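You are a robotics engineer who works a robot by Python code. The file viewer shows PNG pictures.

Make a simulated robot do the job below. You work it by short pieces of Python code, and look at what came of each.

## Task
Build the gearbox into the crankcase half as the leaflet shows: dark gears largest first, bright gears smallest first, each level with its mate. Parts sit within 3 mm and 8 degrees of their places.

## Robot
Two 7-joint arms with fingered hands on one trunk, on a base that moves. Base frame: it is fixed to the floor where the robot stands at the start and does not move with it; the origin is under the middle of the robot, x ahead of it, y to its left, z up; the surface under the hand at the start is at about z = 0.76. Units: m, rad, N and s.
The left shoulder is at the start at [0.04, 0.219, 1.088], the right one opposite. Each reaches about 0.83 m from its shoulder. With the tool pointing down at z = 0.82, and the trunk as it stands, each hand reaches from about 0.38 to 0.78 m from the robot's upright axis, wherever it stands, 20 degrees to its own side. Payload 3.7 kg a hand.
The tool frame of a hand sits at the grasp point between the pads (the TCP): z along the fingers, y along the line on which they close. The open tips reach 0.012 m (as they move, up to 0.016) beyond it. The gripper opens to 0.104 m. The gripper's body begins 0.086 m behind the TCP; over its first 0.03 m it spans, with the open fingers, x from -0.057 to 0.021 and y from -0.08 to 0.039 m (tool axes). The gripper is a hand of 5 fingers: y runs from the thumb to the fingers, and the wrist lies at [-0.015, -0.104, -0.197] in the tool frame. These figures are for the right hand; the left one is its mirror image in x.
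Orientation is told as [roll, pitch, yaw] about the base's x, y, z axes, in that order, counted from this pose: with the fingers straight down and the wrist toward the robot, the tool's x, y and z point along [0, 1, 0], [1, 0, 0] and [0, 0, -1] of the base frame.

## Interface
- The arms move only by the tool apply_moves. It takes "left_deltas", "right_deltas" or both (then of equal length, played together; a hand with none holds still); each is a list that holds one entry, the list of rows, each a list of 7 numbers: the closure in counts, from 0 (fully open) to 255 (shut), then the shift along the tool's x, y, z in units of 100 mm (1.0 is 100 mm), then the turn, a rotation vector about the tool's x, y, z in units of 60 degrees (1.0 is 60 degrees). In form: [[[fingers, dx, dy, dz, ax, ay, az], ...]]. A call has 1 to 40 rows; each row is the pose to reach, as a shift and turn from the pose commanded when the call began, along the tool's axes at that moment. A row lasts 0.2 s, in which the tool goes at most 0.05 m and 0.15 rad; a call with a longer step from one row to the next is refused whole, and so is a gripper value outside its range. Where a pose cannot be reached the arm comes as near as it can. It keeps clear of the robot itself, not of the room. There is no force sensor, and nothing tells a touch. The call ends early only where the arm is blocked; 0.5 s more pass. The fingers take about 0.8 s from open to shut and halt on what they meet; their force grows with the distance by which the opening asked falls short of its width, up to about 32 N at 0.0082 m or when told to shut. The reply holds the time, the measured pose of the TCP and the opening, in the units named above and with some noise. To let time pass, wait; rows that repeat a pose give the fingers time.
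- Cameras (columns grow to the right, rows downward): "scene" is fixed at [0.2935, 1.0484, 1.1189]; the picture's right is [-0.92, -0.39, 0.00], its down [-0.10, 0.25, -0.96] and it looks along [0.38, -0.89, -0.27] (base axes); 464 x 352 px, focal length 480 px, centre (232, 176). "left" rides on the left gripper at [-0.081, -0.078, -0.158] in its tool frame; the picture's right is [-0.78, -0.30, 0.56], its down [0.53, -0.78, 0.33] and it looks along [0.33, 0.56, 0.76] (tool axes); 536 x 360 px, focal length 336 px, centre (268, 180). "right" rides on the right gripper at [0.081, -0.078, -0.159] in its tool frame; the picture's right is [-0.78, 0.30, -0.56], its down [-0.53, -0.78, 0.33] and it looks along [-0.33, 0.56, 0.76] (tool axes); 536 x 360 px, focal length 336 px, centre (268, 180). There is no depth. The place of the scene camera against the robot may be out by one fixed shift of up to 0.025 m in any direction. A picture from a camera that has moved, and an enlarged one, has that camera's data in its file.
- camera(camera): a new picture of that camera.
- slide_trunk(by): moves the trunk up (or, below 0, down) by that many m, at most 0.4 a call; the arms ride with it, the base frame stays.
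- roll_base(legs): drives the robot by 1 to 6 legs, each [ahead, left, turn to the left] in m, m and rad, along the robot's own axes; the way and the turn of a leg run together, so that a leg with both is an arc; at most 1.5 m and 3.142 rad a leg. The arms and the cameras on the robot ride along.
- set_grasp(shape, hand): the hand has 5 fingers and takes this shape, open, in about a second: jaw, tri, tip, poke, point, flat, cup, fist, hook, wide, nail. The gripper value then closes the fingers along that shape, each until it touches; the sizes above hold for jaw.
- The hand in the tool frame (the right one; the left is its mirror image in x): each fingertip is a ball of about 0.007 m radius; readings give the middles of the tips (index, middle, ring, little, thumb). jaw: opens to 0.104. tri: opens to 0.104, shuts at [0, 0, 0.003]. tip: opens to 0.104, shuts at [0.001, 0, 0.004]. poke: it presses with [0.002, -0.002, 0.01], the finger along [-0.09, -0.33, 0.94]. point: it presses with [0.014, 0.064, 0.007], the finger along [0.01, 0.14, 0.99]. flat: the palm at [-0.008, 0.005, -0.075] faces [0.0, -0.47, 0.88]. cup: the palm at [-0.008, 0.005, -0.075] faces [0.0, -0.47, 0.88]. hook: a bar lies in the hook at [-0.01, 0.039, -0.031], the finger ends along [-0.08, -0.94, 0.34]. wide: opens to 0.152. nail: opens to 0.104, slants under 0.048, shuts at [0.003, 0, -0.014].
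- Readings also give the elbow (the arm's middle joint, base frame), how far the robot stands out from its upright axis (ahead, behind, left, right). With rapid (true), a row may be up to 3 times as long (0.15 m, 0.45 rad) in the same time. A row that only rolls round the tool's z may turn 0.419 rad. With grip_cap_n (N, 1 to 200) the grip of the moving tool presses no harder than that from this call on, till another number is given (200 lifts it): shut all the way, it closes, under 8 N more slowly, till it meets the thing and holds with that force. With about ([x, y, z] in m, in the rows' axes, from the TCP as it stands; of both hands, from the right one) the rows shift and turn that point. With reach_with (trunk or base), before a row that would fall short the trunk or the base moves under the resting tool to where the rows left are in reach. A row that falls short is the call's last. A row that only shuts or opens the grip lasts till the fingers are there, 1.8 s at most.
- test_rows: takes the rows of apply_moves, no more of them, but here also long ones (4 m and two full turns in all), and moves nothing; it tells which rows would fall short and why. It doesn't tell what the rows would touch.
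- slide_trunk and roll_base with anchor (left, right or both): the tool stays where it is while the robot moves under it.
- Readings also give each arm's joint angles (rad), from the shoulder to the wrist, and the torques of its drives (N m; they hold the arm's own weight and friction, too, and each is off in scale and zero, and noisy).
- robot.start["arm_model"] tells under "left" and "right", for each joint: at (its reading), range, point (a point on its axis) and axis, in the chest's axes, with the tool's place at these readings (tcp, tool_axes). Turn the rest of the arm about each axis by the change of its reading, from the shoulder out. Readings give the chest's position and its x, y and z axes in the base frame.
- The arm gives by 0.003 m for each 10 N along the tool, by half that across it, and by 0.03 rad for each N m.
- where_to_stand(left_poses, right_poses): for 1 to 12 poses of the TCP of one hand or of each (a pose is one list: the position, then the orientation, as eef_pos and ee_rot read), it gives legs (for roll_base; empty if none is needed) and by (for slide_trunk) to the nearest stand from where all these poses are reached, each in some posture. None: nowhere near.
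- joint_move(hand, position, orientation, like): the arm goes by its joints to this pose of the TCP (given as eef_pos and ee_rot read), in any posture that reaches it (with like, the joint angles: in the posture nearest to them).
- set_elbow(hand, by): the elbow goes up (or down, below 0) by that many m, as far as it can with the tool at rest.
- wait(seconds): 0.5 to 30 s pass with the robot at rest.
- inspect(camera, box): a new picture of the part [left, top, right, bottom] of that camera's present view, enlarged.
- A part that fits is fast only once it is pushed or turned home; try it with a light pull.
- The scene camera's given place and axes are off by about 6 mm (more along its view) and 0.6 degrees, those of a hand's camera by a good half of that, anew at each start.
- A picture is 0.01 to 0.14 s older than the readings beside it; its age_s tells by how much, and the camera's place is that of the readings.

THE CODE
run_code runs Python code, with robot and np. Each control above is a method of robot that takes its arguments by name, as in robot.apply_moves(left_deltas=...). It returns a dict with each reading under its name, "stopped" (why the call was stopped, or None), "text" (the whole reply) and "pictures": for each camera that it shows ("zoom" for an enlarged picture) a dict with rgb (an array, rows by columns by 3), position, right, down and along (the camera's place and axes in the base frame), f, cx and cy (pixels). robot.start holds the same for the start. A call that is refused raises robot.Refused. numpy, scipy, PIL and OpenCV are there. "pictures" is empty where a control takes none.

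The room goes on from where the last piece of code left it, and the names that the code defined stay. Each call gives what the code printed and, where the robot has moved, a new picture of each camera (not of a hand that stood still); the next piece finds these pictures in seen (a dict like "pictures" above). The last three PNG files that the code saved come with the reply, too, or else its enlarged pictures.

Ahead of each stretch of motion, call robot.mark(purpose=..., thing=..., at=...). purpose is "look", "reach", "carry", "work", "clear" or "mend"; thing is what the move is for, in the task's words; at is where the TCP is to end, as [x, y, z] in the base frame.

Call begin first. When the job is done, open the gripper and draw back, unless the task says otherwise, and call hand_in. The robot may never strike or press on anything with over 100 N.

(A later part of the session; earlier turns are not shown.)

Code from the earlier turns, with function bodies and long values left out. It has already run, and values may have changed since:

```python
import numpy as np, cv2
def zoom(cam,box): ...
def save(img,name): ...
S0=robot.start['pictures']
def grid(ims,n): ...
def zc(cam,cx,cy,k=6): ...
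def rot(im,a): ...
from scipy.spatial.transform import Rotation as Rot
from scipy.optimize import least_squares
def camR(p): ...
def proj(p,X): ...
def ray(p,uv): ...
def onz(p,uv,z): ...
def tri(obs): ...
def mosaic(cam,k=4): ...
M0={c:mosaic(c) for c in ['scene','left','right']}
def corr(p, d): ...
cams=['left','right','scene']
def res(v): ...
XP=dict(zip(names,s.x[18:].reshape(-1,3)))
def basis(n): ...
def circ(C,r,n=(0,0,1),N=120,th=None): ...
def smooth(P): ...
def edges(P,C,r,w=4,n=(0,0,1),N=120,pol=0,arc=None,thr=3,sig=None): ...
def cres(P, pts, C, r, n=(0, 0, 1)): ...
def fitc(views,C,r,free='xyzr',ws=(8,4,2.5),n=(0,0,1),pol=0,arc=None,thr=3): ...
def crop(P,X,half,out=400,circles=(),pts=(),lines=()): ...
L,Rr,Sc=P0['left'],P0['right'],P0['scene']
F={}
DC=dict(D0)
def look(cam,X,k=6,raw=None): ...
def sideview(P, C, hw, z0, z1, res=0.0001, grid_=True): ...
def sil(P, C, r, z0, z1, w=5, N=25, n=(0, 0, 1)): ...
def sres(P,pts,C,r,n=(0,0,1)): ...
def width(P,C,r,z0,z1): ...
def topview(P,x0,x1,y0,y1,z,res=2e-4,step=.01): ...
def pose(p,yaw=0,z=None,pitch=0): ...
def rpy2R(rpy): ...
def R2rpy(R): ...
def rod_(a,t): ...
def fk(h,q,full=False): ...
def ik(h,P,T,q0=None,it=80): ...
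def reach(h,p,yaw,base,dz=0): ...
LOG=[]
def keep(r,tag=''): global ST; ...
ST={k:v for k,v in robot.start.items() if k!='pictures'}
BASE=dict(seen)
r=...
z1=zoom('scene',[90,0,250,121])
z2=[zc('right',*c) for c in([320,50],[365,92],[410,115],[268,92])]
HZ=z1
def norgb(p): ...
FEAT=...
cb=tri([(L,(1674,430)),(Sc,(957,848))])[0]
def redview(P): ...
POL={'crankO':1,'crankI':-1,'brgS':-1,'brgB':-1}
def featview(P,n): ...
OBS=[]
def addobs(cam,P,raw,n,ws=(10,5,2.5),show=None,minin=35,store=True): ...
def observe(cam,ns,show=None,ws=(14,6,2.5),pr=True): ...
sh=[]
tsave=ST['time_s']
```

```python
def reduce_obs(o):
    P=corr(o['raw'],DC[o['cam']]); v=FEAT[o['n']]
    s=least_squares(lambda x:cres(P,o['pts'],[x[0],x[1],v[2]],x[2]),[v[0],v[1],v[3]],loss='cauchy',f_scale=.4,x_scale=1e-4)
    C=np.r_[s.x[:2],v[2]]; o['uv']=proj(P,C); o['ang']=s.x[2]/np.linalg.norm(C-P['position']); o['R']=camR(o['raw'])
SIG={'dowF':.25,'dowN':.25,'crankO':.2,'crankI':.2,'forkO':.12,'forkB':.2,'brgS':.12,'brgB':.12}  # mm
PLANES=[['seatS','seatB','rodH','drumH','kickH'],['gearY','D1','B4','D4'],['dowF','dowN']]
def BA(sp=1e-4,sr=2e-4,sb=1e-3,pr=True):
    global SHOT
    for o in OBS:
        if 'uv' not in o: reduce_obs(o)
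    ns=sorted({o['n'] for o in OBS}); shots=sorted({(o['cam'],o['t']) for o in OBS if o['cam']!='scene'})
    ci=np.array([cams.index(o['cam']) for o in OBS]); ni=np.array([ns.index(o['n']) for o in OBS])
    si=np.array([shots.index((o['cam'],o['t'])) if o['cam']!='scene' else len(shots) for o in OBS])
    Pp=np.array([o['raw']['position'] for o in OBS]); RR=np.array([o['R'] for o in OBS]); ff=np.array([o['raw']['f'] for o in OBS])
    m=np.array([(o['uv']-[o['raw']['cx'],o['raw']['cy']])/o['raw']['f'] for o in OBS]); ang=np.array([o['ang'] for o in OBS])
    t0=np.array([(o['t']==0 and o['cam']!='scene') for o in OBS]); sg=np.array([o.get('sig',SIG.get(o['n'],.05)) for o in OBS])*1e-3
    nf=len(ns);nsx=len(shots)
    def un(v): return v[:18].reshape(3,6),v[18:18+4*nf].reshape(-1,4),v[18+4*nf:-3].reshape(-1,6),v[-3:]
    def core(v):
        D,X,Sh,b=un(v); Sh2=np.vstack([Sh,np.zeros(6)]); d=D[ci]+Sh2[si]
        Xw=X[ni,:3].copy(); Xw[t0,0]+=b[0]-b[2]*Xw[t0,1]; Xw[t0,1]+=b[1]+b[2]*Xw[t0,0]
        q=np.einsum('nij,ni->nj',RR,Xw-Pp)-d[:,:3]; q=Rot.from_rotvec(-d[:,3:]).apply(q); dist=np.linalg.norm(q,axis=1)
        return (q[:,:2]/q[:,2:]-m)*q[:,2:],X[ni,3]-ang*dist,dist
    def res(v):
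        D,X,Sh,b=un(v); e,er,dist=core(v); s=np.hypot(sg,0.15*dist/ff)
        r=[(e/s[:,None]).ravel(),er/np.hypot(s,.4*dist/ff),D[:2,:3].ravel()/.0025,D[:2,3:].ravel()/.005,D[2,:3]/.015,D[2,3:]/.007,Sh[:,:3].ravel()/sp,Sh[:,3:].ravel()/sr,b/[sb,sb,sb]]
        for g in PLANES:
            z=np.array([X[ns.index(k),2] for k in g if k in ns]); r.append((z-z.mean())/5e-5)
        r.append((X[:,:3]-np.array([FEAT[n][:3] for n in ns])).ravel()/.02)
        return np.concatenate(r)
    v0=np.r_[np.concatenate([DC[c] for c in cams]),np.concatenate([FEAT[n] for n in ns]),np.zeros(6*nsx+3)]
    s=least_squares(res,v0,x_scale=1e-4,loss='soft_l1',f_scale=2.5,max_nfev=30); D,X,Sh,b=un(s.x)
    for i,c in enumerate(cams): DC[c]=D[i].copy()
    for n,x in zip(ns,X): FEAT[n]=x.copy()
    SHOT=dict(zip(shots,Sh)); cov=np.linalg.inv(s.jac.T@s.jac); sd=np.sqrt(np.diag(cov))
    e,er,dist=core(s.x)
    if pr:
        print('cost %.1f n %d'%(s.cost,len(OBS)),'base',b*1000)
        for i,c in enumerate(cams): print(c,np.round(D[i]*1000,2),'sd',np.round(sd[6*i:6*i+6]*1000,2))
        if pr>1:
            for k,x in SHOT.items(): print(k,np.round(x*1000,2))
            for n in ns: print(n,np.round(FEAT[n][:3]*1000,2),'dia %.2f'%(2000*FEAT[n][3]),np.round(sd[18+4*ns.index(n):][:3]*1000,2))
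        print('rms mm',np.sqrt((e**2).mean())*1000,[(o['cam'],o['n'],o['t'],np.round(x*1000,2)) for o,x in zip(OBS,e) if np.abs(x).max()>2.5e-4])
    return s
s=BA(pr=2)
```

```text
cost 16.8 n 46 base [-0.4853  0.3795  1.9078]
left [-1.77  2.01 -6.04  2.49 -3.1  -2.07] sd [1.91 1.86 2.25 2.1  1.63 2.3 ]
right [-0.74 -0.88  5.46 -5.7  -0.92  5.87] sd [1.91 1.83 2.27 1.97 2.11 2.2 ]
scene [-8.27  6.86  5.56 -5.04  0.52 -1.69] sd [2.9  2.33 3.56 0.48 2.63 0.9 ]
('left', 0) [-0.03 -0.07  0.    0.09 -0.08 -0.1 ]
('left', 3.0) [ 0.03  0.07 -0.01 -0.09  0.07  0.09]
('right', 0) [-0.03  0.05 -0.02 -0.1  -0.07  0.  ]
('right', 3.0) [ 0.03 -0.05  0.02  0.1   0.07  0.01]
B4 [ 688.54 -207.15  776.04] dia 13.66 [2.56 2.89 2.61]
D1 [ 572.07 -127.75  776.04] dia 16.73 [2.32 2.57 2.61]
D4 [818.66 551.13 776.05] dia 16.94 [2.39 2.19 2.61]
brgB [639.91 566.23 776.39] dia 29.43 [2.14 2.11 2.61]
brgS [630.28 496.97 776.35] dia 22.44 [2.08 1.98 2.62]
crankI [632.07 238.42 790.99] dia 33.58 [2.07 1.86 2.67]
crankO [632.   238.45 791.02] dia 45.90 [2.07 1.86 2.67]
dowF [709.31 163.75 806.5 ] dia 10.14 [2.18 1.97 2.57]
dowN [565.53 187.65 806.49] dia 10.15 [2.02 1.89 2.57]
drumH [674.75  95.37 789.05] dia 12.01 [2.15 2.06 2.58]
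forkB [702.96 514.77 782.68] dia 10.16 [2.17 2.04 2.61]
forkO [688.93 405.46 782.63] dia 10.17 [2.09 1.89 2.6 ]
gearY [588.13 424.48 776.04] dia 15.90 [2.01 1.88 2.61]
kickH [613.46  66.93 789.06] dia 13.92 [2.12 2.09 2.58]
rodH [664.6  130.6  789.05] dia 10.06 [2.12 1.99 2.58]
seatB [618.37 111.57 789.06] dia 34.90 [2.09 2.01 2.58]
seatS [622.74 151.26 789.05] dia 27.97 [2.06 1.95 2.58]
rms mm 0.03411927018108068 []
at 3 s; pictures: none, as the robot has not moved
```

```python
PAIRS=[]
def addpair(h,st,pic): PAIRS.append((h,np.array(st[h+'_eef_pos']),rpy2R(st[h+'_ee_rot']),np.array(pic['position']),camR(pic)))
for h in['left','right']: addpair(h,robot.start,S0[h]); addpair(h,ST,BASE[h])
MX=np.diag([-1.,1,1])
def mounts():
    global MT
    ts=[];Rs=[]
    for h,p,R,pc,Rc in PAIRS:
        t=R.T@(pc-p); M=R.T@Rc
        if h=='left': t=MX@t; M=MX@M@MX
        ts.append(t);Rs.append(M)
    t=np.mean(ts,0); M=Rot.from_matrix(Rs).mean().as_matrix()
    print('mount',t*1000,np.std(ts,0)*1000,np.std(Rot.from_matrix([M.T@x for x in Rs]).as_rotvec(),0)*1000,len(ts))
    return {'right':(t,M),'left':(MX@t,MX@M@MX)}
MT=mounts(); print(MT)
def toolpose(h,pic=None):
    pic=BASE[h] if pic is None else pic; t,M=MT[h]; R=camR(pic)@M.T; return np.array(pic['position'])-R@t,R
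for h in['left','right']:
    p,R=toolpose(h); print(h,p,R2rpy(R))
def balls(P,im,cs,r=.007,s=1,off=(0,0)):
    for c in cs:
        uv=proj(P,c); d=np.array(c)-P['position']; 
        for q in proj(P,circ(c,r,d,N=40)): cv2.circle(im,(int((q[0]-off[0])*s),int((q[1]-off[1])*s)),1,(255,0,255),-1)
    return im
p,R=toolpose('left'); tips=np.array(ST['left_fingertips'])@R.T+p
ims=[]
for cam,X,k in[('scene',tips[0],6),('scene',tips[4],6),('left',tips[0],4),('left',tips[4],4)]:
    P=look(cam,X,k); ims.append(balls(P,P['rgb'].copy(),tips))
save(grid(ims,2),'a.png')
HP=corr(HZ,DC['scene'])
def onplane(P,uv,p0,n):
    d=ray(P,uv); return P['position']+d*((np.array(p0)-P['position'])@n)/(d@n)
for nm,uv,x in[('mid PIP',(142,395),.0166),('mid DIP',(145,530),.0166),('little MCP',(205,195),.045),('little PIP',(212,395),.046),('little DIP',(312,430),.046),('ring PIP',(220,440),.034),('ring DIP',(350,462),.034),('ring low',(300,487),.026),('thumb IP',(640,516),.009),('thumb MP',(620,345),0),('thumb CMC',(570,150),0),('palm',(420,246),0),('palm2',(500,170),0),('idx DIP',(234,517),0)]:
    print(nm,np.round(R.T@(onplane(HP,np.array(uv)/2,p+R@[x,0,0],R[:,0])-p)*1000,1))
```

```text
mount [  80.8563  -78.187  -158.8526] [0.8141 1.1924 0.761 ] [1.1139 1.1224 0.8994] 4
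{'right': (array([ 0.0809, -0.0782, -0.1589]), array([[-0.7763, -0.5338, -0.3353],
       [ 0.2949, -0.7776,  0.5554],
       [-0.5572,  0.3323,  0.761 ]])), 'left': (array([-0.0809, -0.0782, -0.1589]), array([[-0.7763,  0.5338,  0.3353],
       [-0.2949, -0.7776,  0.5554],
       [ 0.5572,  0.3323,  0.761 ]]))}
left [0.6161 0.5251 1.0369] [-0.0028  0.0037 -0.0028]
right [0.5838 0.1008 1.0822] [-0.0015  0.0015 -0.0019]
mid PIP [ 16.6  61.7 -40.4]
mid DIP [ 16.6  63.3 -11.5]
little MCP [ 45.   22.2 -81.1]
little PIP [ 46.   22.7 -42.7]
little DIP [ 46.   -0.5 -36.3]
ring PIP [ 34.   30.  -32.8]
ring DIP [ 34.   -1.2 -29.2]
ring low [ 26.   16.4 -23. ]
thumb IP [  9.  -54.  -18.1]
thumb MP [ -0.  -45.6 -51.6]
thumb CMC [  0.  -35.2 -89.9]
palm [ -0.    0.9 -71.2]
palm2 [  0.  -18.9 -86.2]
idx DIP [  0.   51.5 -13.2]
at 3 s; pictures: a.png
```

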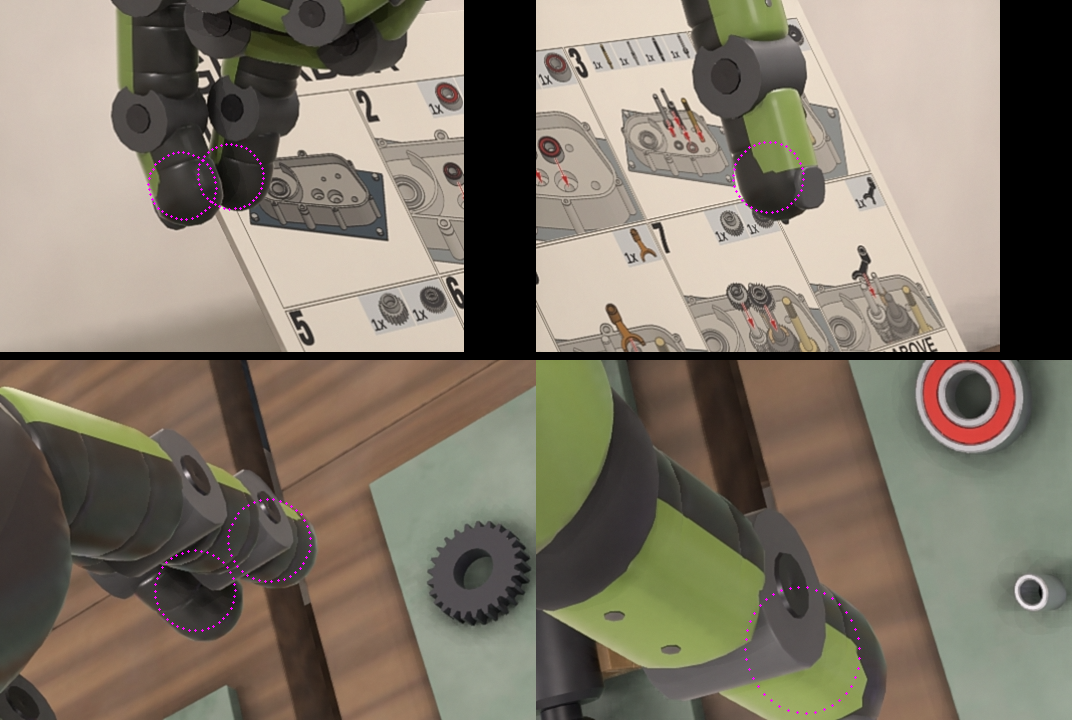

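```python
GR={'left':0.,'right':0.}
def cnt(gap): return float(np.clip(255*(1-gap/0.104),0,255))
def Ryaw(deg): return rpy2R([0,0,np.radians(deg)])
def W(p=None,yaw=None,R=None,gap=None,g=None,v=.22,ov=0.,d=None,T=0):
    return dict(p=None if p is None else np.array(p,float),R=Ryaw(yaw) if yaw is not None else R,g=cnt(gap) if gap is not None else g,v=v,ov=ov,d=d,T=T)
def plan(h,wps,start=None,k=1.0):
    p0,Rs=toolpose(h) if start is None else start; p=p0; rv=np.zeros(3); g=GR[h]; segs=[]; tend=0; Tp=0
    for w in wps:
        pn=p+np.array(w['d']) if w['d'] is not None else (p if w['p'] is None else w['p'])
        rn=rv if w['R'] is None else Rot.from_matrix(Rs.T@w['R']).as_rotvec(); gn=g if w['g'] is None else w['g']
        T=k*max(1.5*np.linalg.norm(pn-p)/w['v'],1.5*np.linalg.norm(rn-rv)/.65,abs(gn-g)/255*1.0,.4,w['T'])
        t0=max(0,tend-w['ov']*min(T,Tp)); segs.append((t0,T,pn-p,rn-rv,gn-g)); tend=t0+T; Tp=T; p,rv,g=pn,rn,gn
    n=int(np.ceil(tend/.2-1e-6)); rows=[]; path=[]
    for t in np.arange(1,n+1)*tend/n:
        dp=np.zeros(3);dr=np.zeros(3);gg=GR[h]
        for t0,T,a,b,c in segs:
            u=np.clip((t-t0)/T,0,1); s=u*u*(3-2*u); dp=dp+s*a; dr=dr+s*b; gg+=s*c
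        rows.append([float(np.clip(gg,0,255)),*(Rs.T@dp/.1),*(dr/np.radians(60))]); path.append((p0+dp,Rs@Rot.from_rotvec(dr).as_matrix(),gg))
    A=np.vstack([np.zeros(7),rows]); dd=np.diff(A,axis=0)
    if np.linalg.norm(dd[:,1:4],axis=1).max()>.49 or np.linalg.norm(dd[:,4:],axis=1).max()*np.radians(60)>.146: return plan(h,wps,start,k*1.06)
    return [[float(x) for x in r] for r in rows],path
def refresh(cs=('left','right','scene')):
    for c in cs: BASE[c]=robot.camera(camera=c)['pictures'][c]
def tips(h): 
    p,R=toolpose(h); return np.array(ST[h+'_fingertips'])@R.T+p
def go(test=False,cap=None,pr=True,**hw):
    pl={h:plan(h,w) for h,w in hw.items()}; n=max(len(x[0]) for x in pl.values()); kw={}
    for h,(rows,path) in pl.items(): kw[h+'_deltas']=[rows+[rows[-1]]*(n-len(rows))]
    if test: print(n,'rows',robot.test_rows(**kw)['text']); return pl
    if cap: kw['grip_cap_n']=cap
    r=keep(robot.apply_moves(**kw),'move')
    for h in pl: GR[h]=pl[h][0][-1][0]
    refresh(('left','right'))
    for h in pl:
        addpair(h,ST,BASE[h]); p,R=toolpose(h); tp,tR,_=pl[h][1][-1]
        if pr: print(h,'t',ST['time_s'],'n',n,'at',np.round(p*1000,2),'rpy',np.round(np.degrees(R2rpy(R)),2),'err',np.round((p-tp)*1000,2),np.round(np.degrees(Rot.from_matrix(R@tR.T).as_rotvec()),2),'gap',ST[h+'_finger_gap'],'stopped',r['stopped'])
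    if r['stopped']: print(r['text'])
    return r
def camat(h,p,R):
    t,M=MT[h]; Rc=R@M; return corr(dict(position=np.array(p)+R@t,right=Rc[:,0],down=Rc[:,1],along=Rc[:,2],f=336.,cx=268.,cy=180.),DC[h])
for p,y in[((.68,-.12,.98),55),((.70,-.10,.97),60),((.70,-.13,.97),65)]:
    P=camat('right',p,Ryaw(y)); print(p,y,P['position'],[np.round(proj(P,FEAT[n][:3])) for n in['seatS','seatB','dowN','D1']],np.round(proj(P,[.7635,-.25,.87])))
b=FEAT['brgS'][:3]
wl=[W([b[0],b[1],0.835],yaw=-25,gap=0.046)]; wr=[W([.70,-.11,.97],yaw=60)]
pl=go(test=True,left=wl,right=wr)
```

```text
(0.68, -0.12, 0.98) 55 [ 0.5716 -0.1353  1.1346] [array([76., 37.]), array([74., 67.]), array([  9., -19.]), array([ 24., 316.])] [305. 406.]
(0.7, -0.1, 0.97) 60 [ 0.5933 -0.1246  1.1246] [array([80., 42.]), array([74., 73.]), array([ 16., -18.]), array([-11., 335.])] [289. 464.]
(0.7, -0.13, 0.97) 65 [ 0.5959 -0.1639  1.1246] [array([106.,  23.]), array([98., 50.]), array([ 53., -37.]), array([ -4., 279.])] [273. 430.]
13 rows every row is in reach
left fingertips at the last pose, as now bent (base frame): [[0.679, 0.466, 0.834], [0.687, 0.481, 0.833], [0.634, 0.525, 0.887], [0.637, 0.536, 0.893], [0.577, 0.523, 0.834]]
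right fingertips at the last pose, as now bent (base frame): [[0.722, -0.056, 0.967], [0.737, -0.064, 0.966], [0.752, -0.072, 0.97], [0.764, -0.081, 0.989], [0.669, -0.16, 0.968]]
at 3 s; pictures: scene
```

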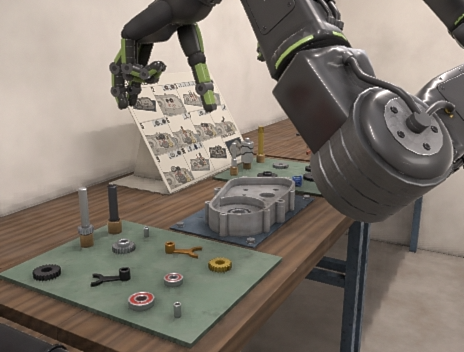

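```python
robot.mark(purpose='reach',thing='small bearing',at=[float(b[0]),float(b[1]),0.80])
keep(robot.set_grasp(shape='tri',hand='right'),'tri'); refresh(('left','right'))
r=go(left=[W([b[0],b[1],0.803],yaw=-25,gap=0.046)],right=[W([.70,-.10,.97],yaw=58)])
print(r['text']); print(list(r['pictures']))
```

```text
left t 7.5 n 12 at [629.06 497.41 806.96] rpy [  0.07  -0.01 -24.89] err [-1.22  0.43  3.96] [ 0.06 -0.04  0.11] gap 0.0457 stopped None
right t 7.5 n 12 at [ 696.43 -101.28  968.34] rpy [ 0.25 -0.1  58.09] err [-3.57 -1.28 -1.66] [0.21 0.16 0.09] gap 0.1022 stopped None
time_s: 7.5
left_eef_pos: [0.6304, 0.4965, 0.8073]
left_ee_rot: [0.0, 0.0, -0.432]
left_finger_gap: 0.0457
left_shape: tri
left_fingertips: [[-0.0088, 0.03, 0.0039], [0.0082, 0.0306, 0.0039], [0.0253, -0.007, -0.0549], [0.0368, -0.0077, -0.0621], [0.0, -0.0304, 0.0035]]
left_joint angles: [0.323, 1.077, -0.26, 1.864, 1.169, -1.145, -0.044]
left_joint torques: [8.85, 10.01, 6.55, 2.89, 0.03, 0.68, 0.07]
left_elbow: [0.2709, 0.647, 0.951]
right_eef_pos: [0.6992, -0.0995, 0.9687]
right_ee_rot: [0.006, 0.0, 1.012]
right_finger_gap: 0.1022
right_shape: tri
right_fingertips: [[0.0082, 0.0579, 0.0024], [-0.0087, 0.0595, 0.0039], [-0.0247, -0.0065, -0.0554], [-0.0358, -0.0081, -0.0619], [-0.0005, -0.06, 0.0021]]
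right_joint angles: [1.836, 0.969, -1.719, 1.47, 2.056, -1.101, -0.585]
right_joint torques: [12.5, -3.6, 9.2, -0.88, 0.3, 0.49, 0.05]
right_elbow: [0.3868, -0.3181, 1.1371]
left joints allow a turn about the tool's z of: [2.967, -2.793]
right joints allow a turn about the tool's z of: [3.491, -1.396]
trunk travel left (down, up): [-0.325, 0.146]
robot x, y, heading: [0.1602, 0.1554, -0.004]
stands out: [0.604, 0.386, 0.572, 0.536]
chest position: [0.1608, 0.1524, 1.0888]
chest axes: [[1.0, -0.0017, -0.0015], [0.0017, 1.0, -0.0003], [0.0015, 0.0003, 1.0]]
[]
at 7 s; pictures: scene, right, left
```

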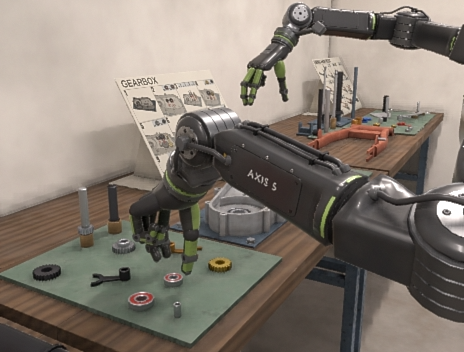

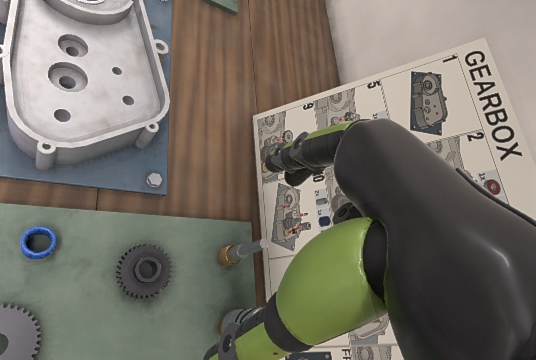

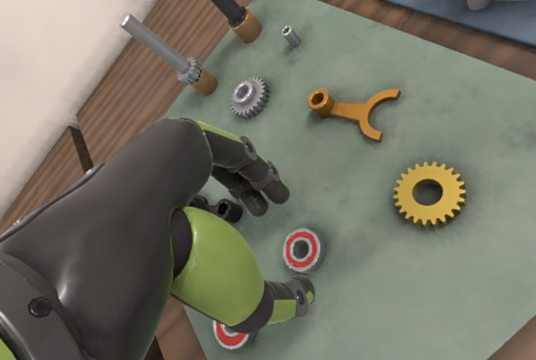

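```python
sh=[]
observe('left',['gearY','forkO','brgS'],sh,ws=(30,10,3))
observe('right',['seatS','seatB','rodH','drumH','kickH','dowF'],sh,ws=(30,10,3))
save(grid(sh,5),'a.png')
s=BA(pr=2); MT=mounts()
```

```text
left gearY ok [-1.98  1.62] dr 0.10 med 0.18 [120]
left forkO ok [-1.16  1.36] dr 0.11 med 0.11 [113]
left brgS ok [-1.63  2.09] dr -0.04 med 0.12 [120]
right seatS ok [-2.01 -4.96] dr -0.03 med 0.20 [110]
right seatB ok [-1.88 -4.8 ] dr -0.02 med 0.24 [120]
right drumH ok [-2.  -4.7] dr 0.04 med 0.12 [120]
right kickH ok [-1.76 -4.61] dr 0.04 med 0.13 [120]
right dowF BAD [-0.6  -2.92] dr 2.43 med 0.66 [43]
cost 81.9 n 53 base [0.8803 0.9434 1.3008]
left [-4.61 -2.37 -5.64  0.62  1.64  2.02] sd [1.36 1.09 1.77 1.99 1.35 1.04]
right [ 2.39 -1.83  5.73 -8.24 -0.75  8.5 ] sd [1.36 0.97 1.84 1.45 1.62 1.34]
scene [-12.36   6.64   4.19  -4.91   3.69  -1.04] sd [1.72 2.11 1.89 0.44 1.63 0.76]
('left', 0) [-0.09 -0.11 -0.1   0.25 -0.16 -0.11]
('left', 3.0) [ 0.05  0.21 -0.12 -0.28  0.15  0.13]
('left', 7.5) [ 0.03 -0.07  0.34  0.03  0.02 -0.01]
('right', 0) [-0.04  0.05 -0.01 -0.1  -0.07 -0.05]
('right', 3.0) [-0.02 -0.    0.01  0.03 -0.05 -0.06]
('right', 7.5) [ 0.07 -0.38  0.01  0.04  0.13  0.13]
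B4 [ 689.36 -211.27  775.34] dia 13.72 [0.72 0.66 2.16]
D1 [ 572.66 -131.23  775.34] dia 16.81 [0.69 0.57 2.16]
D4 [822.19 550.22 775.34] dia 17.01 [0.76 0.69 2.16]
brgB [642.82 566.19 775.89] dia 29.57 [0.76 0.73 2.17]
brgS [632.93 496.75 775.85] dia 22.58 [0.65 0.67 2.17]
crankI [634.18 236.6  790.21] dia 33.77 [0.56 0.49 2.25]
crankO [634.11 236.63 790.23] dia 46.16 [0.56 0.49 2.25]
dowF [711.48 161.31 805.87] dia 10.19 [0.46 0.36 2.17]
dowN [567.16 185.75 805.87] dia 10.21 [0.51 0.55 2.17]
drumH [676.53  92.66 788.35] dia 12.12 [0.37 0.35 2.16]
forkB [706.02 514.18 782.11] dia 10.21 [0.68 0.66 2.18]
forkO [691.72 404.26 782.1 ] dia 10.32 [0.51 0.55 2.16]
gearY [590.34 423.78 775.35] dia 16.19 [0.56 0.65 2.16]
kickH [614.89  64.29 788.38] dia 14.05 [0.46 0.43 2.16]
rodH [666.44 128.1  788.36] dia 10.11 [0.37 0.37 2.16]
seatB [619.92 109.12 788.37] dia 35.11 [0.42 0.43 2.16]
seatS [624.42 148.98 788.37] dia 28.13 [0.41 0.44 2.16]
rms mm 0.1324340568008425 [('left', 'forkO', 0, array([-0.24, -0.39])), ('left', 'brgS', 0, array([-0.43,  0.08])), ('left', 'forkO', 7.5, array([0.51, 0.55])), ('left', 'brgS', 7.5, array([ 0.78, -0.3 ]))]
mount [  81.0685  -79.0556 -158.6698] [0.8928 1.6325 0.6752] [1.1621 1.0958 1.2644] 6
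at 7 s; pictures: a.png
```

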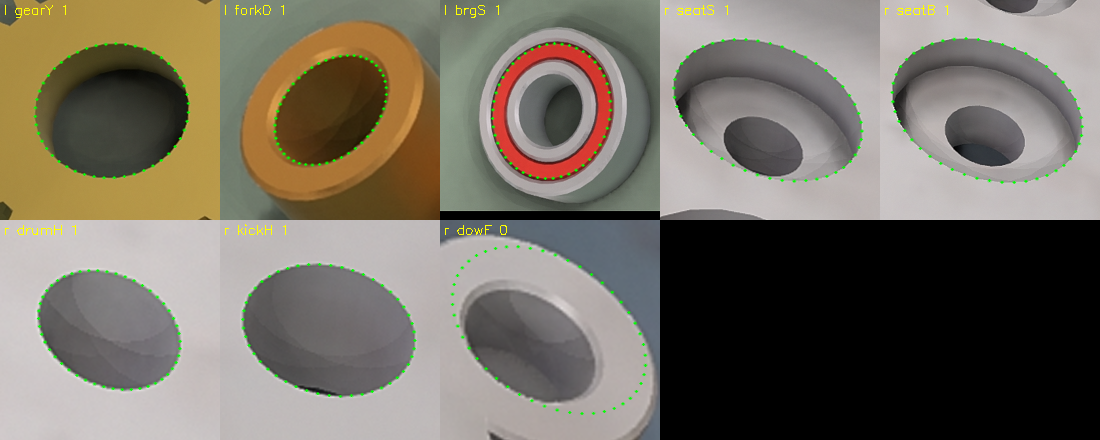

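```python
s=BA(sp=1e-3,sr=1e-3,pr=2)
for h,p,R,pc,Rc in PAIRS: print(h,np.round(R.T@(pc-p)*1000,1))
for tag,st in [('s',robot.start)]+LOG:
    for h in['left','right']:
        p,T=fk(h,st[h+'_joint angles']); C=np.array(st['chest axes']).T; print(tag,h,np.round((C@p+st['chest position'])*1000,1),np.array(st[h+'_eef_pos'])*1000,np.round(R2rpy(C@T),4),st[h+'_ee_rot'])
```

```text
cost 17.5 n 53 base [0.4594 0.7186 0.7518]
left [-1.28 -0.62 -3.98  1.39 -2.2  -1.23] sd [1.61 1.53 1.93 2.39 1.79 2.25]
right [ 0.38 -1.04  6.83 -5.49  1.39  6.66] sd [1.55 1.42 2.06 2.03 1.88 2.27]
scene [-9.09  8.42  6.14 -4.38  0.41 -1.57] sd [2.78 2.14 3.42 0.55 2.62 0.95]
('left', 0) [-0.19 -0.36 -1.45  0.27 -0.05 -0.13]
('left', 3.0) [-0.06  0.91 -0.86 -0.11  0.01  0.44]
('left', 7.5) [ 0.05 -0.62  1.93 -0.1  -0.04 -0.36]
('right', 0) [-0.08  0.33  0.34 -0.5   0.09  0.32]
('right', 3.0) [-0.35  0.27  0.05  0.26 -0.39 -0.81]
('right', 7.5) [ 0.49 -0.8   0.35  0.03  0.36  0.72]
B4 [ 690.59 -210.31  774.37] dia 13.71 [1.57 1.83 2.23]
D1 [ 573.64 -130.44  774.36] dia 16.78 [1.45 1.59 2.23]
D4 [820.39 550.42 774.36] dia 16.96 [1.69 1.65 2.23]
brgB [641.36 565.69 774.74] dia 29.48 [1.54 1.63 2.23]
brgS [631.69 496.34 774.74] dia 22.41 [1.42 1.47 2.23]
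crankI [633.9  236.83 789.03] dia 33.70 [1.2  1.11 2.33]
crankO [633.83 236.85 789.05] dia 46.07 [1.2  1.11 2.33]
dowF [711.32 161.94 804.81] dia 10.17 [1.19 1.11 2.22]
dowN [567.04 185.87 804.81] dia 10.18 [1.18 1.13 2.22]
drumH [676.63  93.32 787.37] dia 12.10 [1.16 1.14 2.21]
forkB [704.52 514.08 781.03] dia 10.18 [1.49 1.52 2.23]
forkO [690.47 404.56 781.04] dia 10.25 [1.3  1.28 2.23]
gearY [589.46 423.67 774.36] dia 16.00 [1.32 1.33 2.23]
kickH [615.14  64.84 787.37] dia 14.01 [1.18 1.18 2.21]
rodH [666.43 128.66 787.36] dia 10.09 [1.14 1.11 2.21]
seatB [620.05 109.6  787.36] dia 35.03 [1.16 1.13 2.21]
seatS [624.43 149.38 787.36] dia 28.07 [1.14 1.11 2.21]
rms mm 0.01925609927082068 []
left [ -81.1  -80.  -157.8]
left [ -82.1  -78.3 -158.6]
right [  80.2  -77.8 -159.2]
right [  80.   -76.7 -159.8]
left [ -80.6  -80.  -158.4]
right [  82.4  -81.6 -158.2]
s left [ 453.6  373.6 1039.5] [ 456.6  376.  1037.2] [ 0.0006  0.     -0.0003] [-0.002, 0.002, 0.0]
s right [ 421.1  -50.7 1083.1] [ 423.6  -48.7 1082.4] [ 0.0002 -0.0004 -0.0003] [-0.001, 0.002, 0.002]
base left [ 616.5  526.9 1038.7] [ 617.4  527.7 1036.8] [-0.0027  0.0004 -0.0005] [-0.004, 0.004, 0.0]
base right [ 583.3  102.3 1082.2] [ 585.   102.9 1080.5] [-0.0025  0.002  -0.0033] [-0.003, 0.003, 0.0]
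tri left [ 615.4  526.2 1039.7] [ 616.4  526.5 1037.4] [-0.0005  0.0008 -0.0006] [-0.002, 0.002, -0.002]
tri right [ 582.3  101.4 1082.8] [ 582.4  101.8 1081.2] [ 0.0009  0.0013 -0.0027] [-0.001, 0.002, 0.0]
tri left [ 615.8  526.1 1039.8] [ 616.6  526.6 1037.4] [-0.0012 -0.0009 -0.0012] [-0.002, 0.002, -0.002]
tri right [ 582.4  101.1 1082.7] [ 582.5  101.9 1081.3] [-0.0008  0.0016 -0.0039] [-0.001, 0.002, 0.0]
move left [629.2 497.2 807.4] [630.4 496.5 807.3] [ 0.0035  0.0003 -0.4323] [0.0, 0.0, -0.432]
move right [ 696.8 -100.8  968.5] [699.2 -99.5 968.7] [ 0.0039 -0.0026  1.0115] [0.006, 0.0, 1.012]
at 7 s; pictures: none, as the robot has not moved
```

```python
def BA2(sp=1e-4,sr=2e-4,sb=1e-3,sf=.02,sk=.02):
    ns=sorted({o['n'] for o in OBS}); shots=sorted({(o['cam'],o['t']) for o in OBS if o['cam']!='scene'})
    ci=np.array([cams.index(o['cam']) for o in OBS]); ni=np.array([ns.index(o['n']) for o in OBS])
    si=np.array([shots.index((o['cam'],o['t'])) if o['cam']!='scene' else len(shots) for o in OBS])
    Pp=np.array([o['raw']['position'] for o in OBS]); RR=np.array([o['R'] for o in OBS]); ff=np.array([o['raw']['f'] for o in OBS])
    m=np.array([(o['uv']-[o['raw']['cx'],o['raw']['cy']])/o['raw']['f'] for o in OBS]); ang=np.array([o['ang'] for o in OBS])
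    t0=np.array([(o['t']==0 and o['cam']!='scene') for o in OBS]); sg=np.array([o.get('sig',SIG.get(o['n'],.05)) for o in OBS])*1e-3
    nf=len(ns);nsx=len(shots)
    def un(v): return v[:18].reshape(3,6),v[18:18+4*nf].reshape(-1,4),v[18+4*nf:-9].reshape(-1,6),v[-9:-6],v[-6:].reshape(3,2)
    def core(v):
        D,X,Sh,b,K=un(v); Sh2=np.vstack([Sh,np.zeros(6)]); d=D[ci]+Sh2[si]
        Xw=X[ni,:3].copy(); Xw[t0,0]+=b[0]-b[2]*Xw[t0,1]; Xw[t0,1]+=b[1]+b[2]*Xw[t0,0]
        q=np.einsum('nij,ni->nj',RR,Xw-Pp)-d[:,:3]; q=Rot.from_rotvec(-d[:,3:]).apply(q); dist=np.linalg.norm(q,axis=1)
        sc=1+K[ci,0]+K[ci,1]*(m**2).sum(1)
        return (q[:,:2]/q[:,2:]*sc[:,None]-m)*q[:,2:],X[ni,3]*sc-ang*dist,dist
    def res(v):
        D,X,Sh,b,K=un(v); e,er,dist=core(v); s=np.hypot(sg,0.15*dist/ff)
        r=[(e/s[:,None]).ravel(),er/np.hypot(s,.4*dist/ff),D[:2,:3].ravel()/.0025,D[:2,3:].ravel()/.005,D[2,:3]/.015,D[2,3:]/.007,Sh[:,:3].ravel()/sp,Sh[:,3:].ravel()/sr,b/[sb,sb,sb],K[:,0]/sf,K[:,1]/sk]
        for g in PLANES:
            z=np.array([X[ns.index(k),2] for k in g if k in ns]); r.append((z-z.mean())/5e-5)
        return np.concatenate(r)
    v0=np.r_[np.concatenate([DC[c] for c in cams]),np.concatenate([FEAT[n] for n in ns]),np.zeros(6*nsx+9)]
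    s=least_squares(res,v0,x_scale=1e-4,max_nfev=30); D,X,Sh,b,K=un(s.x); sd=np.sqrt(np.diag(np.linalg.inv(s.jac.T@s.jac)))
    print('cost',s.cost,'K',K.ravel(),'sd',sd[-6:],'b',b*1000); print(np.round(D*1000,2)); print(np.round(Sh*1000,2)); print('rms',np.sqrt((core(s.x)[0]**2).mean())*1000,'seatS',X[ns.index('seatS')])
BA2(); BA2(sk=1e-6); BA2(sp=7e-4,sr=7e-4); BA2(sp=7e-4,sr=7e-4,sf=1e-6,sk=1e-6)
```

```text
cost 29.608221377103035 K [-0.0171 -0.0021  0.009   0.0022  0.0032 -0.0012] sd [0.0019 0.0019 0.003  0.0023 0.0046 0.0088] b [0.2254 0.6939 1.3194]
[[ -2.4   -3.61   1.19  -0.89  -0.47   2.4 ]
 [  2.45  -0.43   3.88  -6.47  -0.72   8.8 ]
 [-12.21   7.46   4.68  -4.57   3.45  -0.85]]
[[-0.02 -0.13  0.01  0.2  -0.07 -0.15]
 [ 0.    0.15 -0.06 -0.2   0.07  0.18]
 [ 0.01 -0.02  0.05  0.    0.01 -0.03]
 [-0.1   0.08 -0.05 -0.14 -0.2  -0.09]
 [ 0.08 -0.06  0.05  0.1   0.18  0.04]
 [ 0.02 -0.02  0.    0.03  0.02  0.07]]
rms 0.05566148491996396 seatS [0.6252 0.1478 0.7876 0.014 ]
cost 30.694136640944514 K [-0.0181 -0.      0.0091  0.      0.0038 -0.    ] sd [0.0017 0.     0.0027 0.     0.0043 0.    ] b [0.1121 0.3836 1.3482]
[[ -3.    -4.18   1.26  -0.54   1.07   2.79]
 [  2.18  -0.6    4.37  -6.48   0.44   9.12]
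 [-12.5    7.18   5.32  -4.37   3.58  -0.51]]
[[-0.02 -0.12  0.01  0.18 -0.06 -0.14]
 [-0.01  0.14 -0.06 -0.2   0.05  0.17]
 [ 0.02 -0.03  0.06  0.01  0.01 -0.03]
 [-0.09  0.08 -0.03 -0.14 -0.18 -0.08]
 [ 0.07 -0.05  0.04  0.09  0.15  0.02]
 [ 0.02 -0.02 -0.    0.04  0.03  0.07]]
rms 0.05742833545168876 seatS [0.6255 0.1477 0.788  0.014 ]
cost 13.58134461889709 K [-0.0114 -0.0029  0.0087  0.0045 -0.0026 -0.0024] sd [0.0038 0.0025 0.0038 0.0032 0.0058 0.0101] b [0.4014 1.0125 0.6975]
[[-0.86 -1.85 -0.64 -0.76 -2.77 -0.24]
 [ 1.66  0.01  2.95 -5.24 -0.21  7.66]
 [-8.93  8.26  8.23 -4.49  0.57 -1.57]]
[[-0.02 -0.48 -0.29  0.2  -0.11 -0.15]
 [-0.14  0.69 -0.42 -0.14  0.09  0.42]
 [ 0.09 -0.35  0.66 -0.08 -0.03 -0.28]
 [ 0.04  0.39 -0.24 -0.18  0.08  0.02]
 [-0.12  0.03  0.19 -0.04 -0.08 -0.07]
 [ 0.21 -0.42  0.28  0.11 -0.    0.19]]
rms 0.02727371226820457 seatS [0.6245 0.1484 0.7871 0.014 ]
cost 23.899942230333 K [-0. -0.  0.  0. -0.  0.] sd [0. 0. 0. 0. 0. 0.] b [0.7311 0.8065 0.8518]
[[ -1.98  -0.9   -3.93   1.93  -1.41  -0.54]
 [  0.5   -1.56   6.59  -6.25   1.48   7.32]
 [-10.11   8.05   6.48  -4.34   1.39  -1.33]]
[[-0.33 -0.33 -1.18  0.26 -0.11 -0.12]
 [ 0.07  0.85 -0.83 -0.19  0.1   0.34]
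 [ 0.11 -0.59  1.71 -0.04 -0.02 -0.23]
 [-0.15  0.21  0.27 -0.33  0.02  0.2 ]
 [-0.32  0.37  0.02  0.13 -0.3  -0.62]
 [ 0.51 -0.7   0.23  0.08  0.31  0.57]]
rms 0.024321302864186666 seatS [0.6245 0.1495 0.7878 0.014 ]
at 7 s; pictures: none, as the robot has not moved
```

```python
for c in cams: DC[c]=np.r_[DC[c][:6],0.]
SHOT={}
def corr(p,d,sh=None):
    d6=np.array(d[:6],float)+(0 if sh is None else sh)
    R=camR(p); q=dict(p); q['position']=np.array(p['position'])+R@d6[:3]
    R2=R@Rot.from_rotvec(d6[3:]).as_matrix(); q['right'],q['down'],q['along']=R2.T
    if len(d)>6: q['f']=p['f']*(1+d[6])
    return q
def cur(cam,raw=None): return corr(BASE[cam] if raw is None else raw,DC[cam],SHOT.get((cam,ST['time_s'])))
def look(cam,X,k=6):
    uv=proj(cur(cam),X); uv=(uv-[BASE[cam]['cx'],BASE[cam]['cy']])+[BASE[cam]['cx'],BASE[cam]['cy']]
    z=zc(cam,uv[0],uv[1],k); P=cur(cam,z); P['raw']=z; P['cam']=cam; P['t']=ST['time_s']; return P
def recal(P): 
    Q=corr(P['raw'],DC[P['cam']],SHOT.get((P['cam'],P['t']))); Q.update(raw=P['raw'],cam=P['cam'],t=P['t']); return Q
def reduce_obs(o):
    P=corr(o['raw'],DC[o['cam']],SHOT.get((o['cam'],o['t']))); v=FEAT[o['n']]
    s=least_squares(lambda x:cres(P,o['pts'],[x[0],x[1],v[2]],x[2]),[v[0],v[1],v[3]],loss='cauchy',f_scale=.4,x_scale=1e-4)
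    C=np.r_[s.x[:2],v[2]]; o['uv']=proj(P,C); o['ang']=s.x[2]/np.linalg.norm(C-P['position'])*(1+DC[o['cam']][6]); o['R']=camR(o['raw'])
SP,SR=5e-4,5e-4
def BA(sp=None,sr=None,sb=1e-3,pr=1):
    sp=sp or SP; sr=sr or SR
    for o in OBS:
        if 'uv' not in o: reduce_obs(o)
    ns=sorted({o['n'] for o in OBS}); shots=sorted({(o['cam'],o['t']) for o in OBS if o['cam']!='scene'})
    ci=np.array([cams.index(o['cam']) for o in OBS]); ni=np.array([ns.index(o['n']) for o in OBS])
    si=np.array([shots.index((o['cam'],o['t'])) if o['cam']!='scene' else len(shots) for o in OBS])
    Pp=np.array([o['raw']['position'] for o in OBS]); RR=np.array([o['R'] for o in OBS]); ff=np.array([o['raw']['f'] for o in OBS])
    m=np.array([(o['uv']-[o['raw']['cx'],o['raw']['cy']])/o['raw']['f'] for o in OBS]); ang=np.array([o['ang'] for o in OBS])
    t0=np.array([(o['t']==0 and o['cam']!='scene') for o in OBS]); sg=np.array([o.get('sig',SIG.get(o['n'],.05)) for o in OBS])*1e-3
    nf=len(ns);nsx=len(shots); pl=[[ns.index(k) for k in g if k in ns] for g in PLANES]
    def un(v): return v[:21].reshape(3,7),v[21:21+4*nf].reshape(-1,4),v[21+4*nf:-3].reshape(-1,6),v[-3:]
    def core(v):
        D,X,Sh,b=un(v); Sh2=np.vstack([Sh,np.zeros(6)]); d=D[ci,:6]+Sh2[si]; sc=1+D[ci,6]
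        Xw=X[ni,:3].copy(); Xw[t0,0]+=b[0]-b[2]*Xw[t0,1]; Xw[t0,1]+=b[1]+b[2]*Xw[t0,0]
        q=np.einsum('nij,ni->nj',RR,Xw-Pp)-d[:,:3]; w=-d[:,3:]; c1=np.cross(w,q); q=q+c1+.5*np.cross(w,c1); dist=np.linalg.norm(q,axis=1)
        return (q[:,:2]/q[:,2:]*sc[:,None]-m)*q[:,2:],X[ni,3]*sc-ang*dist,dist
    def res(v):
        D,X,Sh,b=un(v); e,er,dist=core(v); s=np.hypot(sg,0.15*dist/ff)
        r=[(e/s[:,None]).ravel(),er/np.hypot(s,.4*dist/ff),D[:2,:3].ravel()/.0025,D[:2,3:6].ravel()/.005,D[2,:3]/.015,D[2,3:6]/.007,D[:,6]/.012,Sh[:,:3].ravel()/sp,Sh[:,3:].ravel()/sr,b/sb]
        for g in pl:
            if g: z=X[g,2]; r.append((z-z.mean())/5e-5)
        r.append((X[:,:3]-XF).ravel()/.02)
        return np.concatenate(r)
    XF=np.array([FEAT[n][:3] for n in ns])
    v0=np.r_[np.concatenate([DC[c] for c in cams]),np.concatenate([FEAT[n] for n in ns]),np.concatenate([SHOT.get(k,np.zeros(6)) for k in shots]),np.zeros(3)]
    s=least_squares(res,v0,x_scale=1e-4,loss='soft_l1',f_scale=2.5,max_nfev=12,ftol=1e-5); D,X,Sh,b=un(s.x)
    for i,c in enumerate(cams): DC[c]=D[i].copy()
    for n,x in zip(ns,X): FEAT[n]=x.copy()
    SHOT.update(dict(zip(shots,Sh))); sd=np.sqrt(np.diag(np.linalg.inv(s.jac.T@s.jac))); e,er,dist=core(s.x)
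    if pr:
        print('cost %.1f n %d'%(s.cost,len(OBS)),'base',b*1000)
        for i,c in enumerate(cams): print(c,np.round(D[i]*1000,2),'sd',np.round(sd[7*i:7*i+7]*1000,2))
        for k in shots:
            if pr>1 or k[1]==ST['time_s']: print(k,np.round(SHOT[k]*1000,2))
        if pr>1:
            for n in ns: print(n,np.round(FEAT[n][:3]*1000,2),'dia %.2f'%(2000*FEAT[n][3]))
        print('rms mm',np.sqrt((e**2).mean())*1000,[(o['cam'],o['n'],o['t'],np.round(x*1000,2)) for o,x in zip(OBS,e) if np.abs(x).max()>2.5e-4])
def toolpose(h,pic=None,shot=True):
    if pic is None:
        pic=BASE[h]; sh=SHOT.get((h,ST['time_s']))
        if shot and sh is not None: pic=corr(pic,sh)
    t,M=MT[h]; R=camR(pic)@M.T; return np.array(pic['position'])-R@t,R
def observe(cam,ns,show=None,ws=(14,6,2.5),pr=True):
    out={}
    for n in ns:
        v=FEAT[n]; B=cur(cam); d=np.linalg.norm(v[:3]-B['position']); px=v[3]*B['f']/d; uv=proj(B,v[:3])
        if not(0<uv[0]<B['cx']*2 and 0<uv[1]<B['cy']*2): print(cam,n,'out of view'); continue
        k=min(6,130/px); P=look(cam,v[:3],k); f=addobs(cam,P,P['raw'],n,ws,show); out[n]=f
        if f and pr: print(cam,n,'ok' if f['ok'] else 'BAD',np.round((f['C']-v[:3])[:2]*1000,2),'dr %.2f med %.2f'%((f['r']-v[3])*1000,f['med']),f['inl'])
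    return out
BA(pr=2)
T=tips('left'); print(T,toolpose('left')[0])
P1=look('scene',np.r_[T[[0,1,4]].mean(0)[:2],.79],6); P2=look('left',T[[0,1,4]].mean(0)-[0,0,.005],2.2)
save(grid([cv2.resize(balls(P,P['rgb'].copy(),T[[0,1,4]]),None,fx=1.6,fy=1.6) for P in(P1,P2)],2),'a.png')
```

```text
cost 63.6 n 53 base [0.3773 0.7606 0.5181]
left [-1.48 -0.71 -4.46  1.38 -2.05 -1.18 -0.26] sd [1.45 1.33 1.92 2.38 1.64 1.94 3.37]
right [ 0.49 -1.05  6.89 -5.62  1.38  6.76  0.02] sd [1.42 1.21 2.13 1.86 1.86 2.03 3.34]
scene [-9.08  8.42  6.16 -4.41  0.4  -1.55  0.01] sd [2.48 2.06 5.03 0.53 2.35 0.89 5.24]
('left', 0) [ 0.1  -0.41 -0.53  0.25  0.15 -0.07]
('left', 3.0) [ 0.08  0.86 -0.29 -0.36  0.08  0.15]
('left', 7.5) [-0.38 -0.55  0.34  0.1  -0.09 -0.04]
('right', 0) [-0.07  0.52  0.12 -0.28 -0.02 -0.07]
('right', 3.0) [-0.4   0.2  -0.17 -0.08 -0.22 -0.04]
('right', 7.5) [ 0.58 -0.74  0.12  0.24  0.23  0.21]
B4 [ 690.64 -210.32  774.35] dia 13.71
D1 [ 573.66 -130.49  774.33] dia 16.78
D4 [820.44 550.35 774.32] dia 16.96
brgB [641.41 565.62 774.71] dia 29.48
brgS [631.71 496.36 774.72] dia 22.48
crankI [633.93 236.85 789.03] dia 33.70
crankO [633.86 236.88 789.05] dia 46.07
dowF [711.33 161.98 804.81] dia 10.17
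dowN [567.06 185.93 804.81] dia 10.18
drumH [676.66  93.33 787.29] dia 12.10
forkB [704.55 514.04 781.03] dia 10.18
forkO [690.55 404.44 781.06] dia 10.27
gearY [589.41 423.57 774.3 ] dia 16.10
kickH [615.13  64.82 787.3 ] dia 14.02
rodH [666.46 128.67 787.3 ] dia 10.09
seatB [620.04 109.6  787.29] dia 35.05
seatS [624.43 149.41 787.29] dia 28.08
rms mm 0.10360519925523669 [('left', 'gearY', 7.5, array([-0.29, -0.1 ])), ('left', 'forkO', 7.5, array([0.27, 0.46])), ('left', 'brgS', 7.5, array([ 0.45, -0.35]))]
[[0.6541 0.4765 0.8033]
 [0.6618 0.4916 0.8033]
 [0.6348 0.5229 0.8621]
 [0.639  0.5336 0.8693]
 [0.603  0.5098 0.8037]] [0.6306 0.4971 0.8072]
at 7 s; pictures: a.png
```

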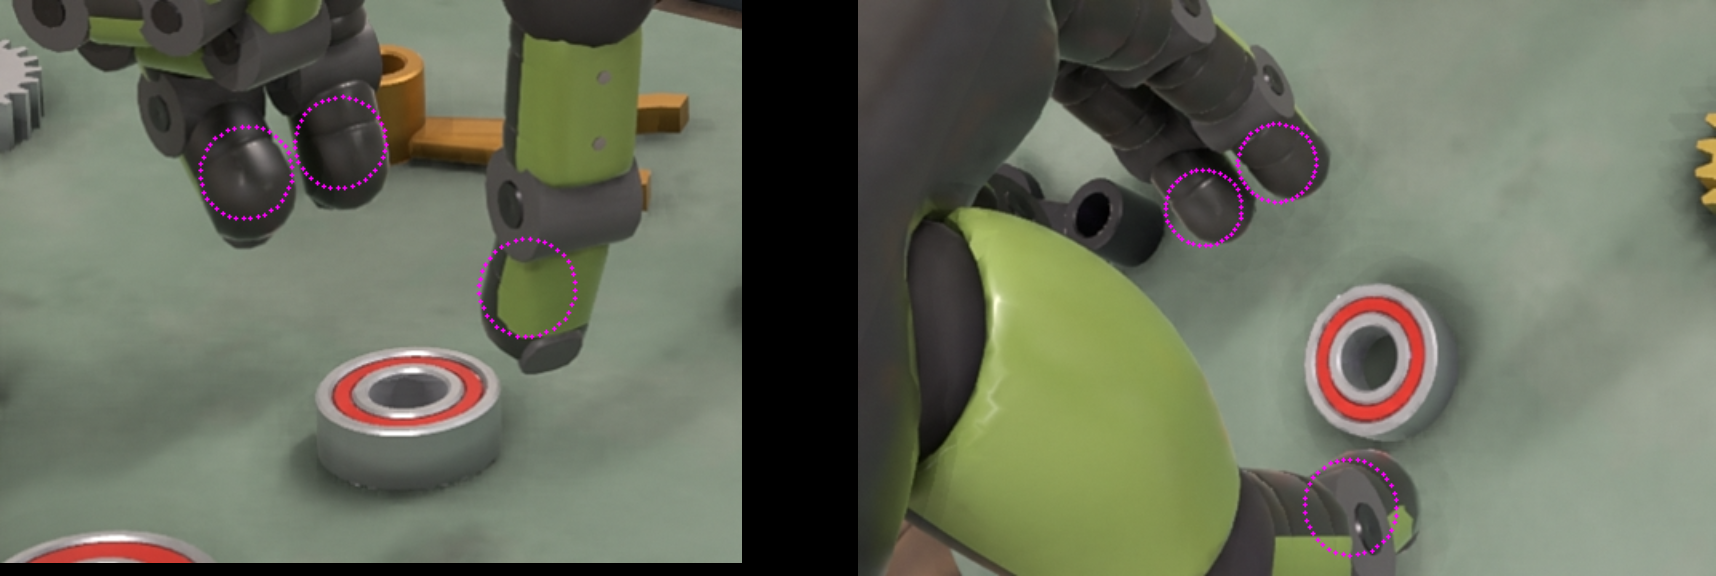

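```python
TIPOBS=[]
def tipfit(P,c,dirn,span=75,show=None,r0=.007,ws=(14,6,3)):
    d=np.array(c)-P['position']; d/=np.linalg.norm(d); e1,e2,_=basis(d); a0=np.degrees(np.arctan2(dirn@e2,dirn@e1)); x=np.array([0,0,r0])
    for w in ws:
        e=edges(P,c+x[0]*e1+x[1]*e2,x[2],w,d,N=50,arc=(a0-span,a0+span),pol=1)
        x=least_squares(lambda v:np.r_[cres(P,e,c+v[0]*e1+v[1]*e2,v[2],d),(v[2]-r0)/1e-4],x,loss='cauchy',f_scale=w/5,x_scale=1e-3).x
    C=c+x[0]*e1+x[1]*e2
    if show is not None: show.append(crop(P,C,.012,300,[(C,x[2],d)]))
    return C,x[2]
def addtip(cam,h,i,shift,dirv,show,span=75):
    p,R=toolpose(h); tl=np.array(ST[h+'_fingertips'][i]); c=p+R@tl+shift; P=look(cam,c,6 if cam=='scene' else 4)
    C,r=tipfit(P,c,R@np.array(dirv),span,show); print(cam,h,i,np.round(R.T@(C-p)-tl,4)*1000,r*1000)
    TIPOBS.append(dict(cam=cam,h=h,t=ST['time_s'],tl=tl,raw=norgb(P['raw']),hraw=norgb(BASE[h]),uv=proj(P,C)))
sh=[]
addtip('scene','left',0,[0,0,-.003],(0,0,1),sh); addtip('scene','left',1,[0,0,-.003],(0,-.5,1),sh)
addtip('left','left',0,[0,0,-.003],(0,-.3,1),sh); addtip('left','left',1,[0,0,-.003],(0,-.3,1),sh); addtip('left','left',4,[0,0,-.003],(0,1,.5),sh,60)
addtip('right','right',0,[0,0,-.003],(0,-.3,1),sh,60); addtip('right','right',1,[0,0,-.003],(0,-.5,1),sh,60)
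for i in(0,1,4): addtip('scene','right',i,[0,0,-.003],(0,0,1),sh)
save(grid(sh,5),'a.png')
```

```text
scene left 0 [-0.  -0.4  3.7] 6.99212423579089
scene left 1 [ 0.4 -0.5  4.4] 6.991752723590046
left left 0 [-1.4  0.6  3.2] 6.861915412129884
left left 1 [-1.1  0.7  3.1] 6.940752757567224
left left 4 [1.7 0.8 1.9] 7.018901498811387
right right 0 [-1.  -1.6  3.9] 6.4394451954098395
right right 1 [-1.7 -1.8  3.6] 7.012826619518097
scene right 0 [ 0.2 -0.1  3.9] 7.008701773745551
scene right 1 [-0.1  0.4  4.5] 6.958081651203796
scene right 4 [ 0.5 -0.6  3.1] 7.7699574575155905
at 7 s; pictures: a.png
```

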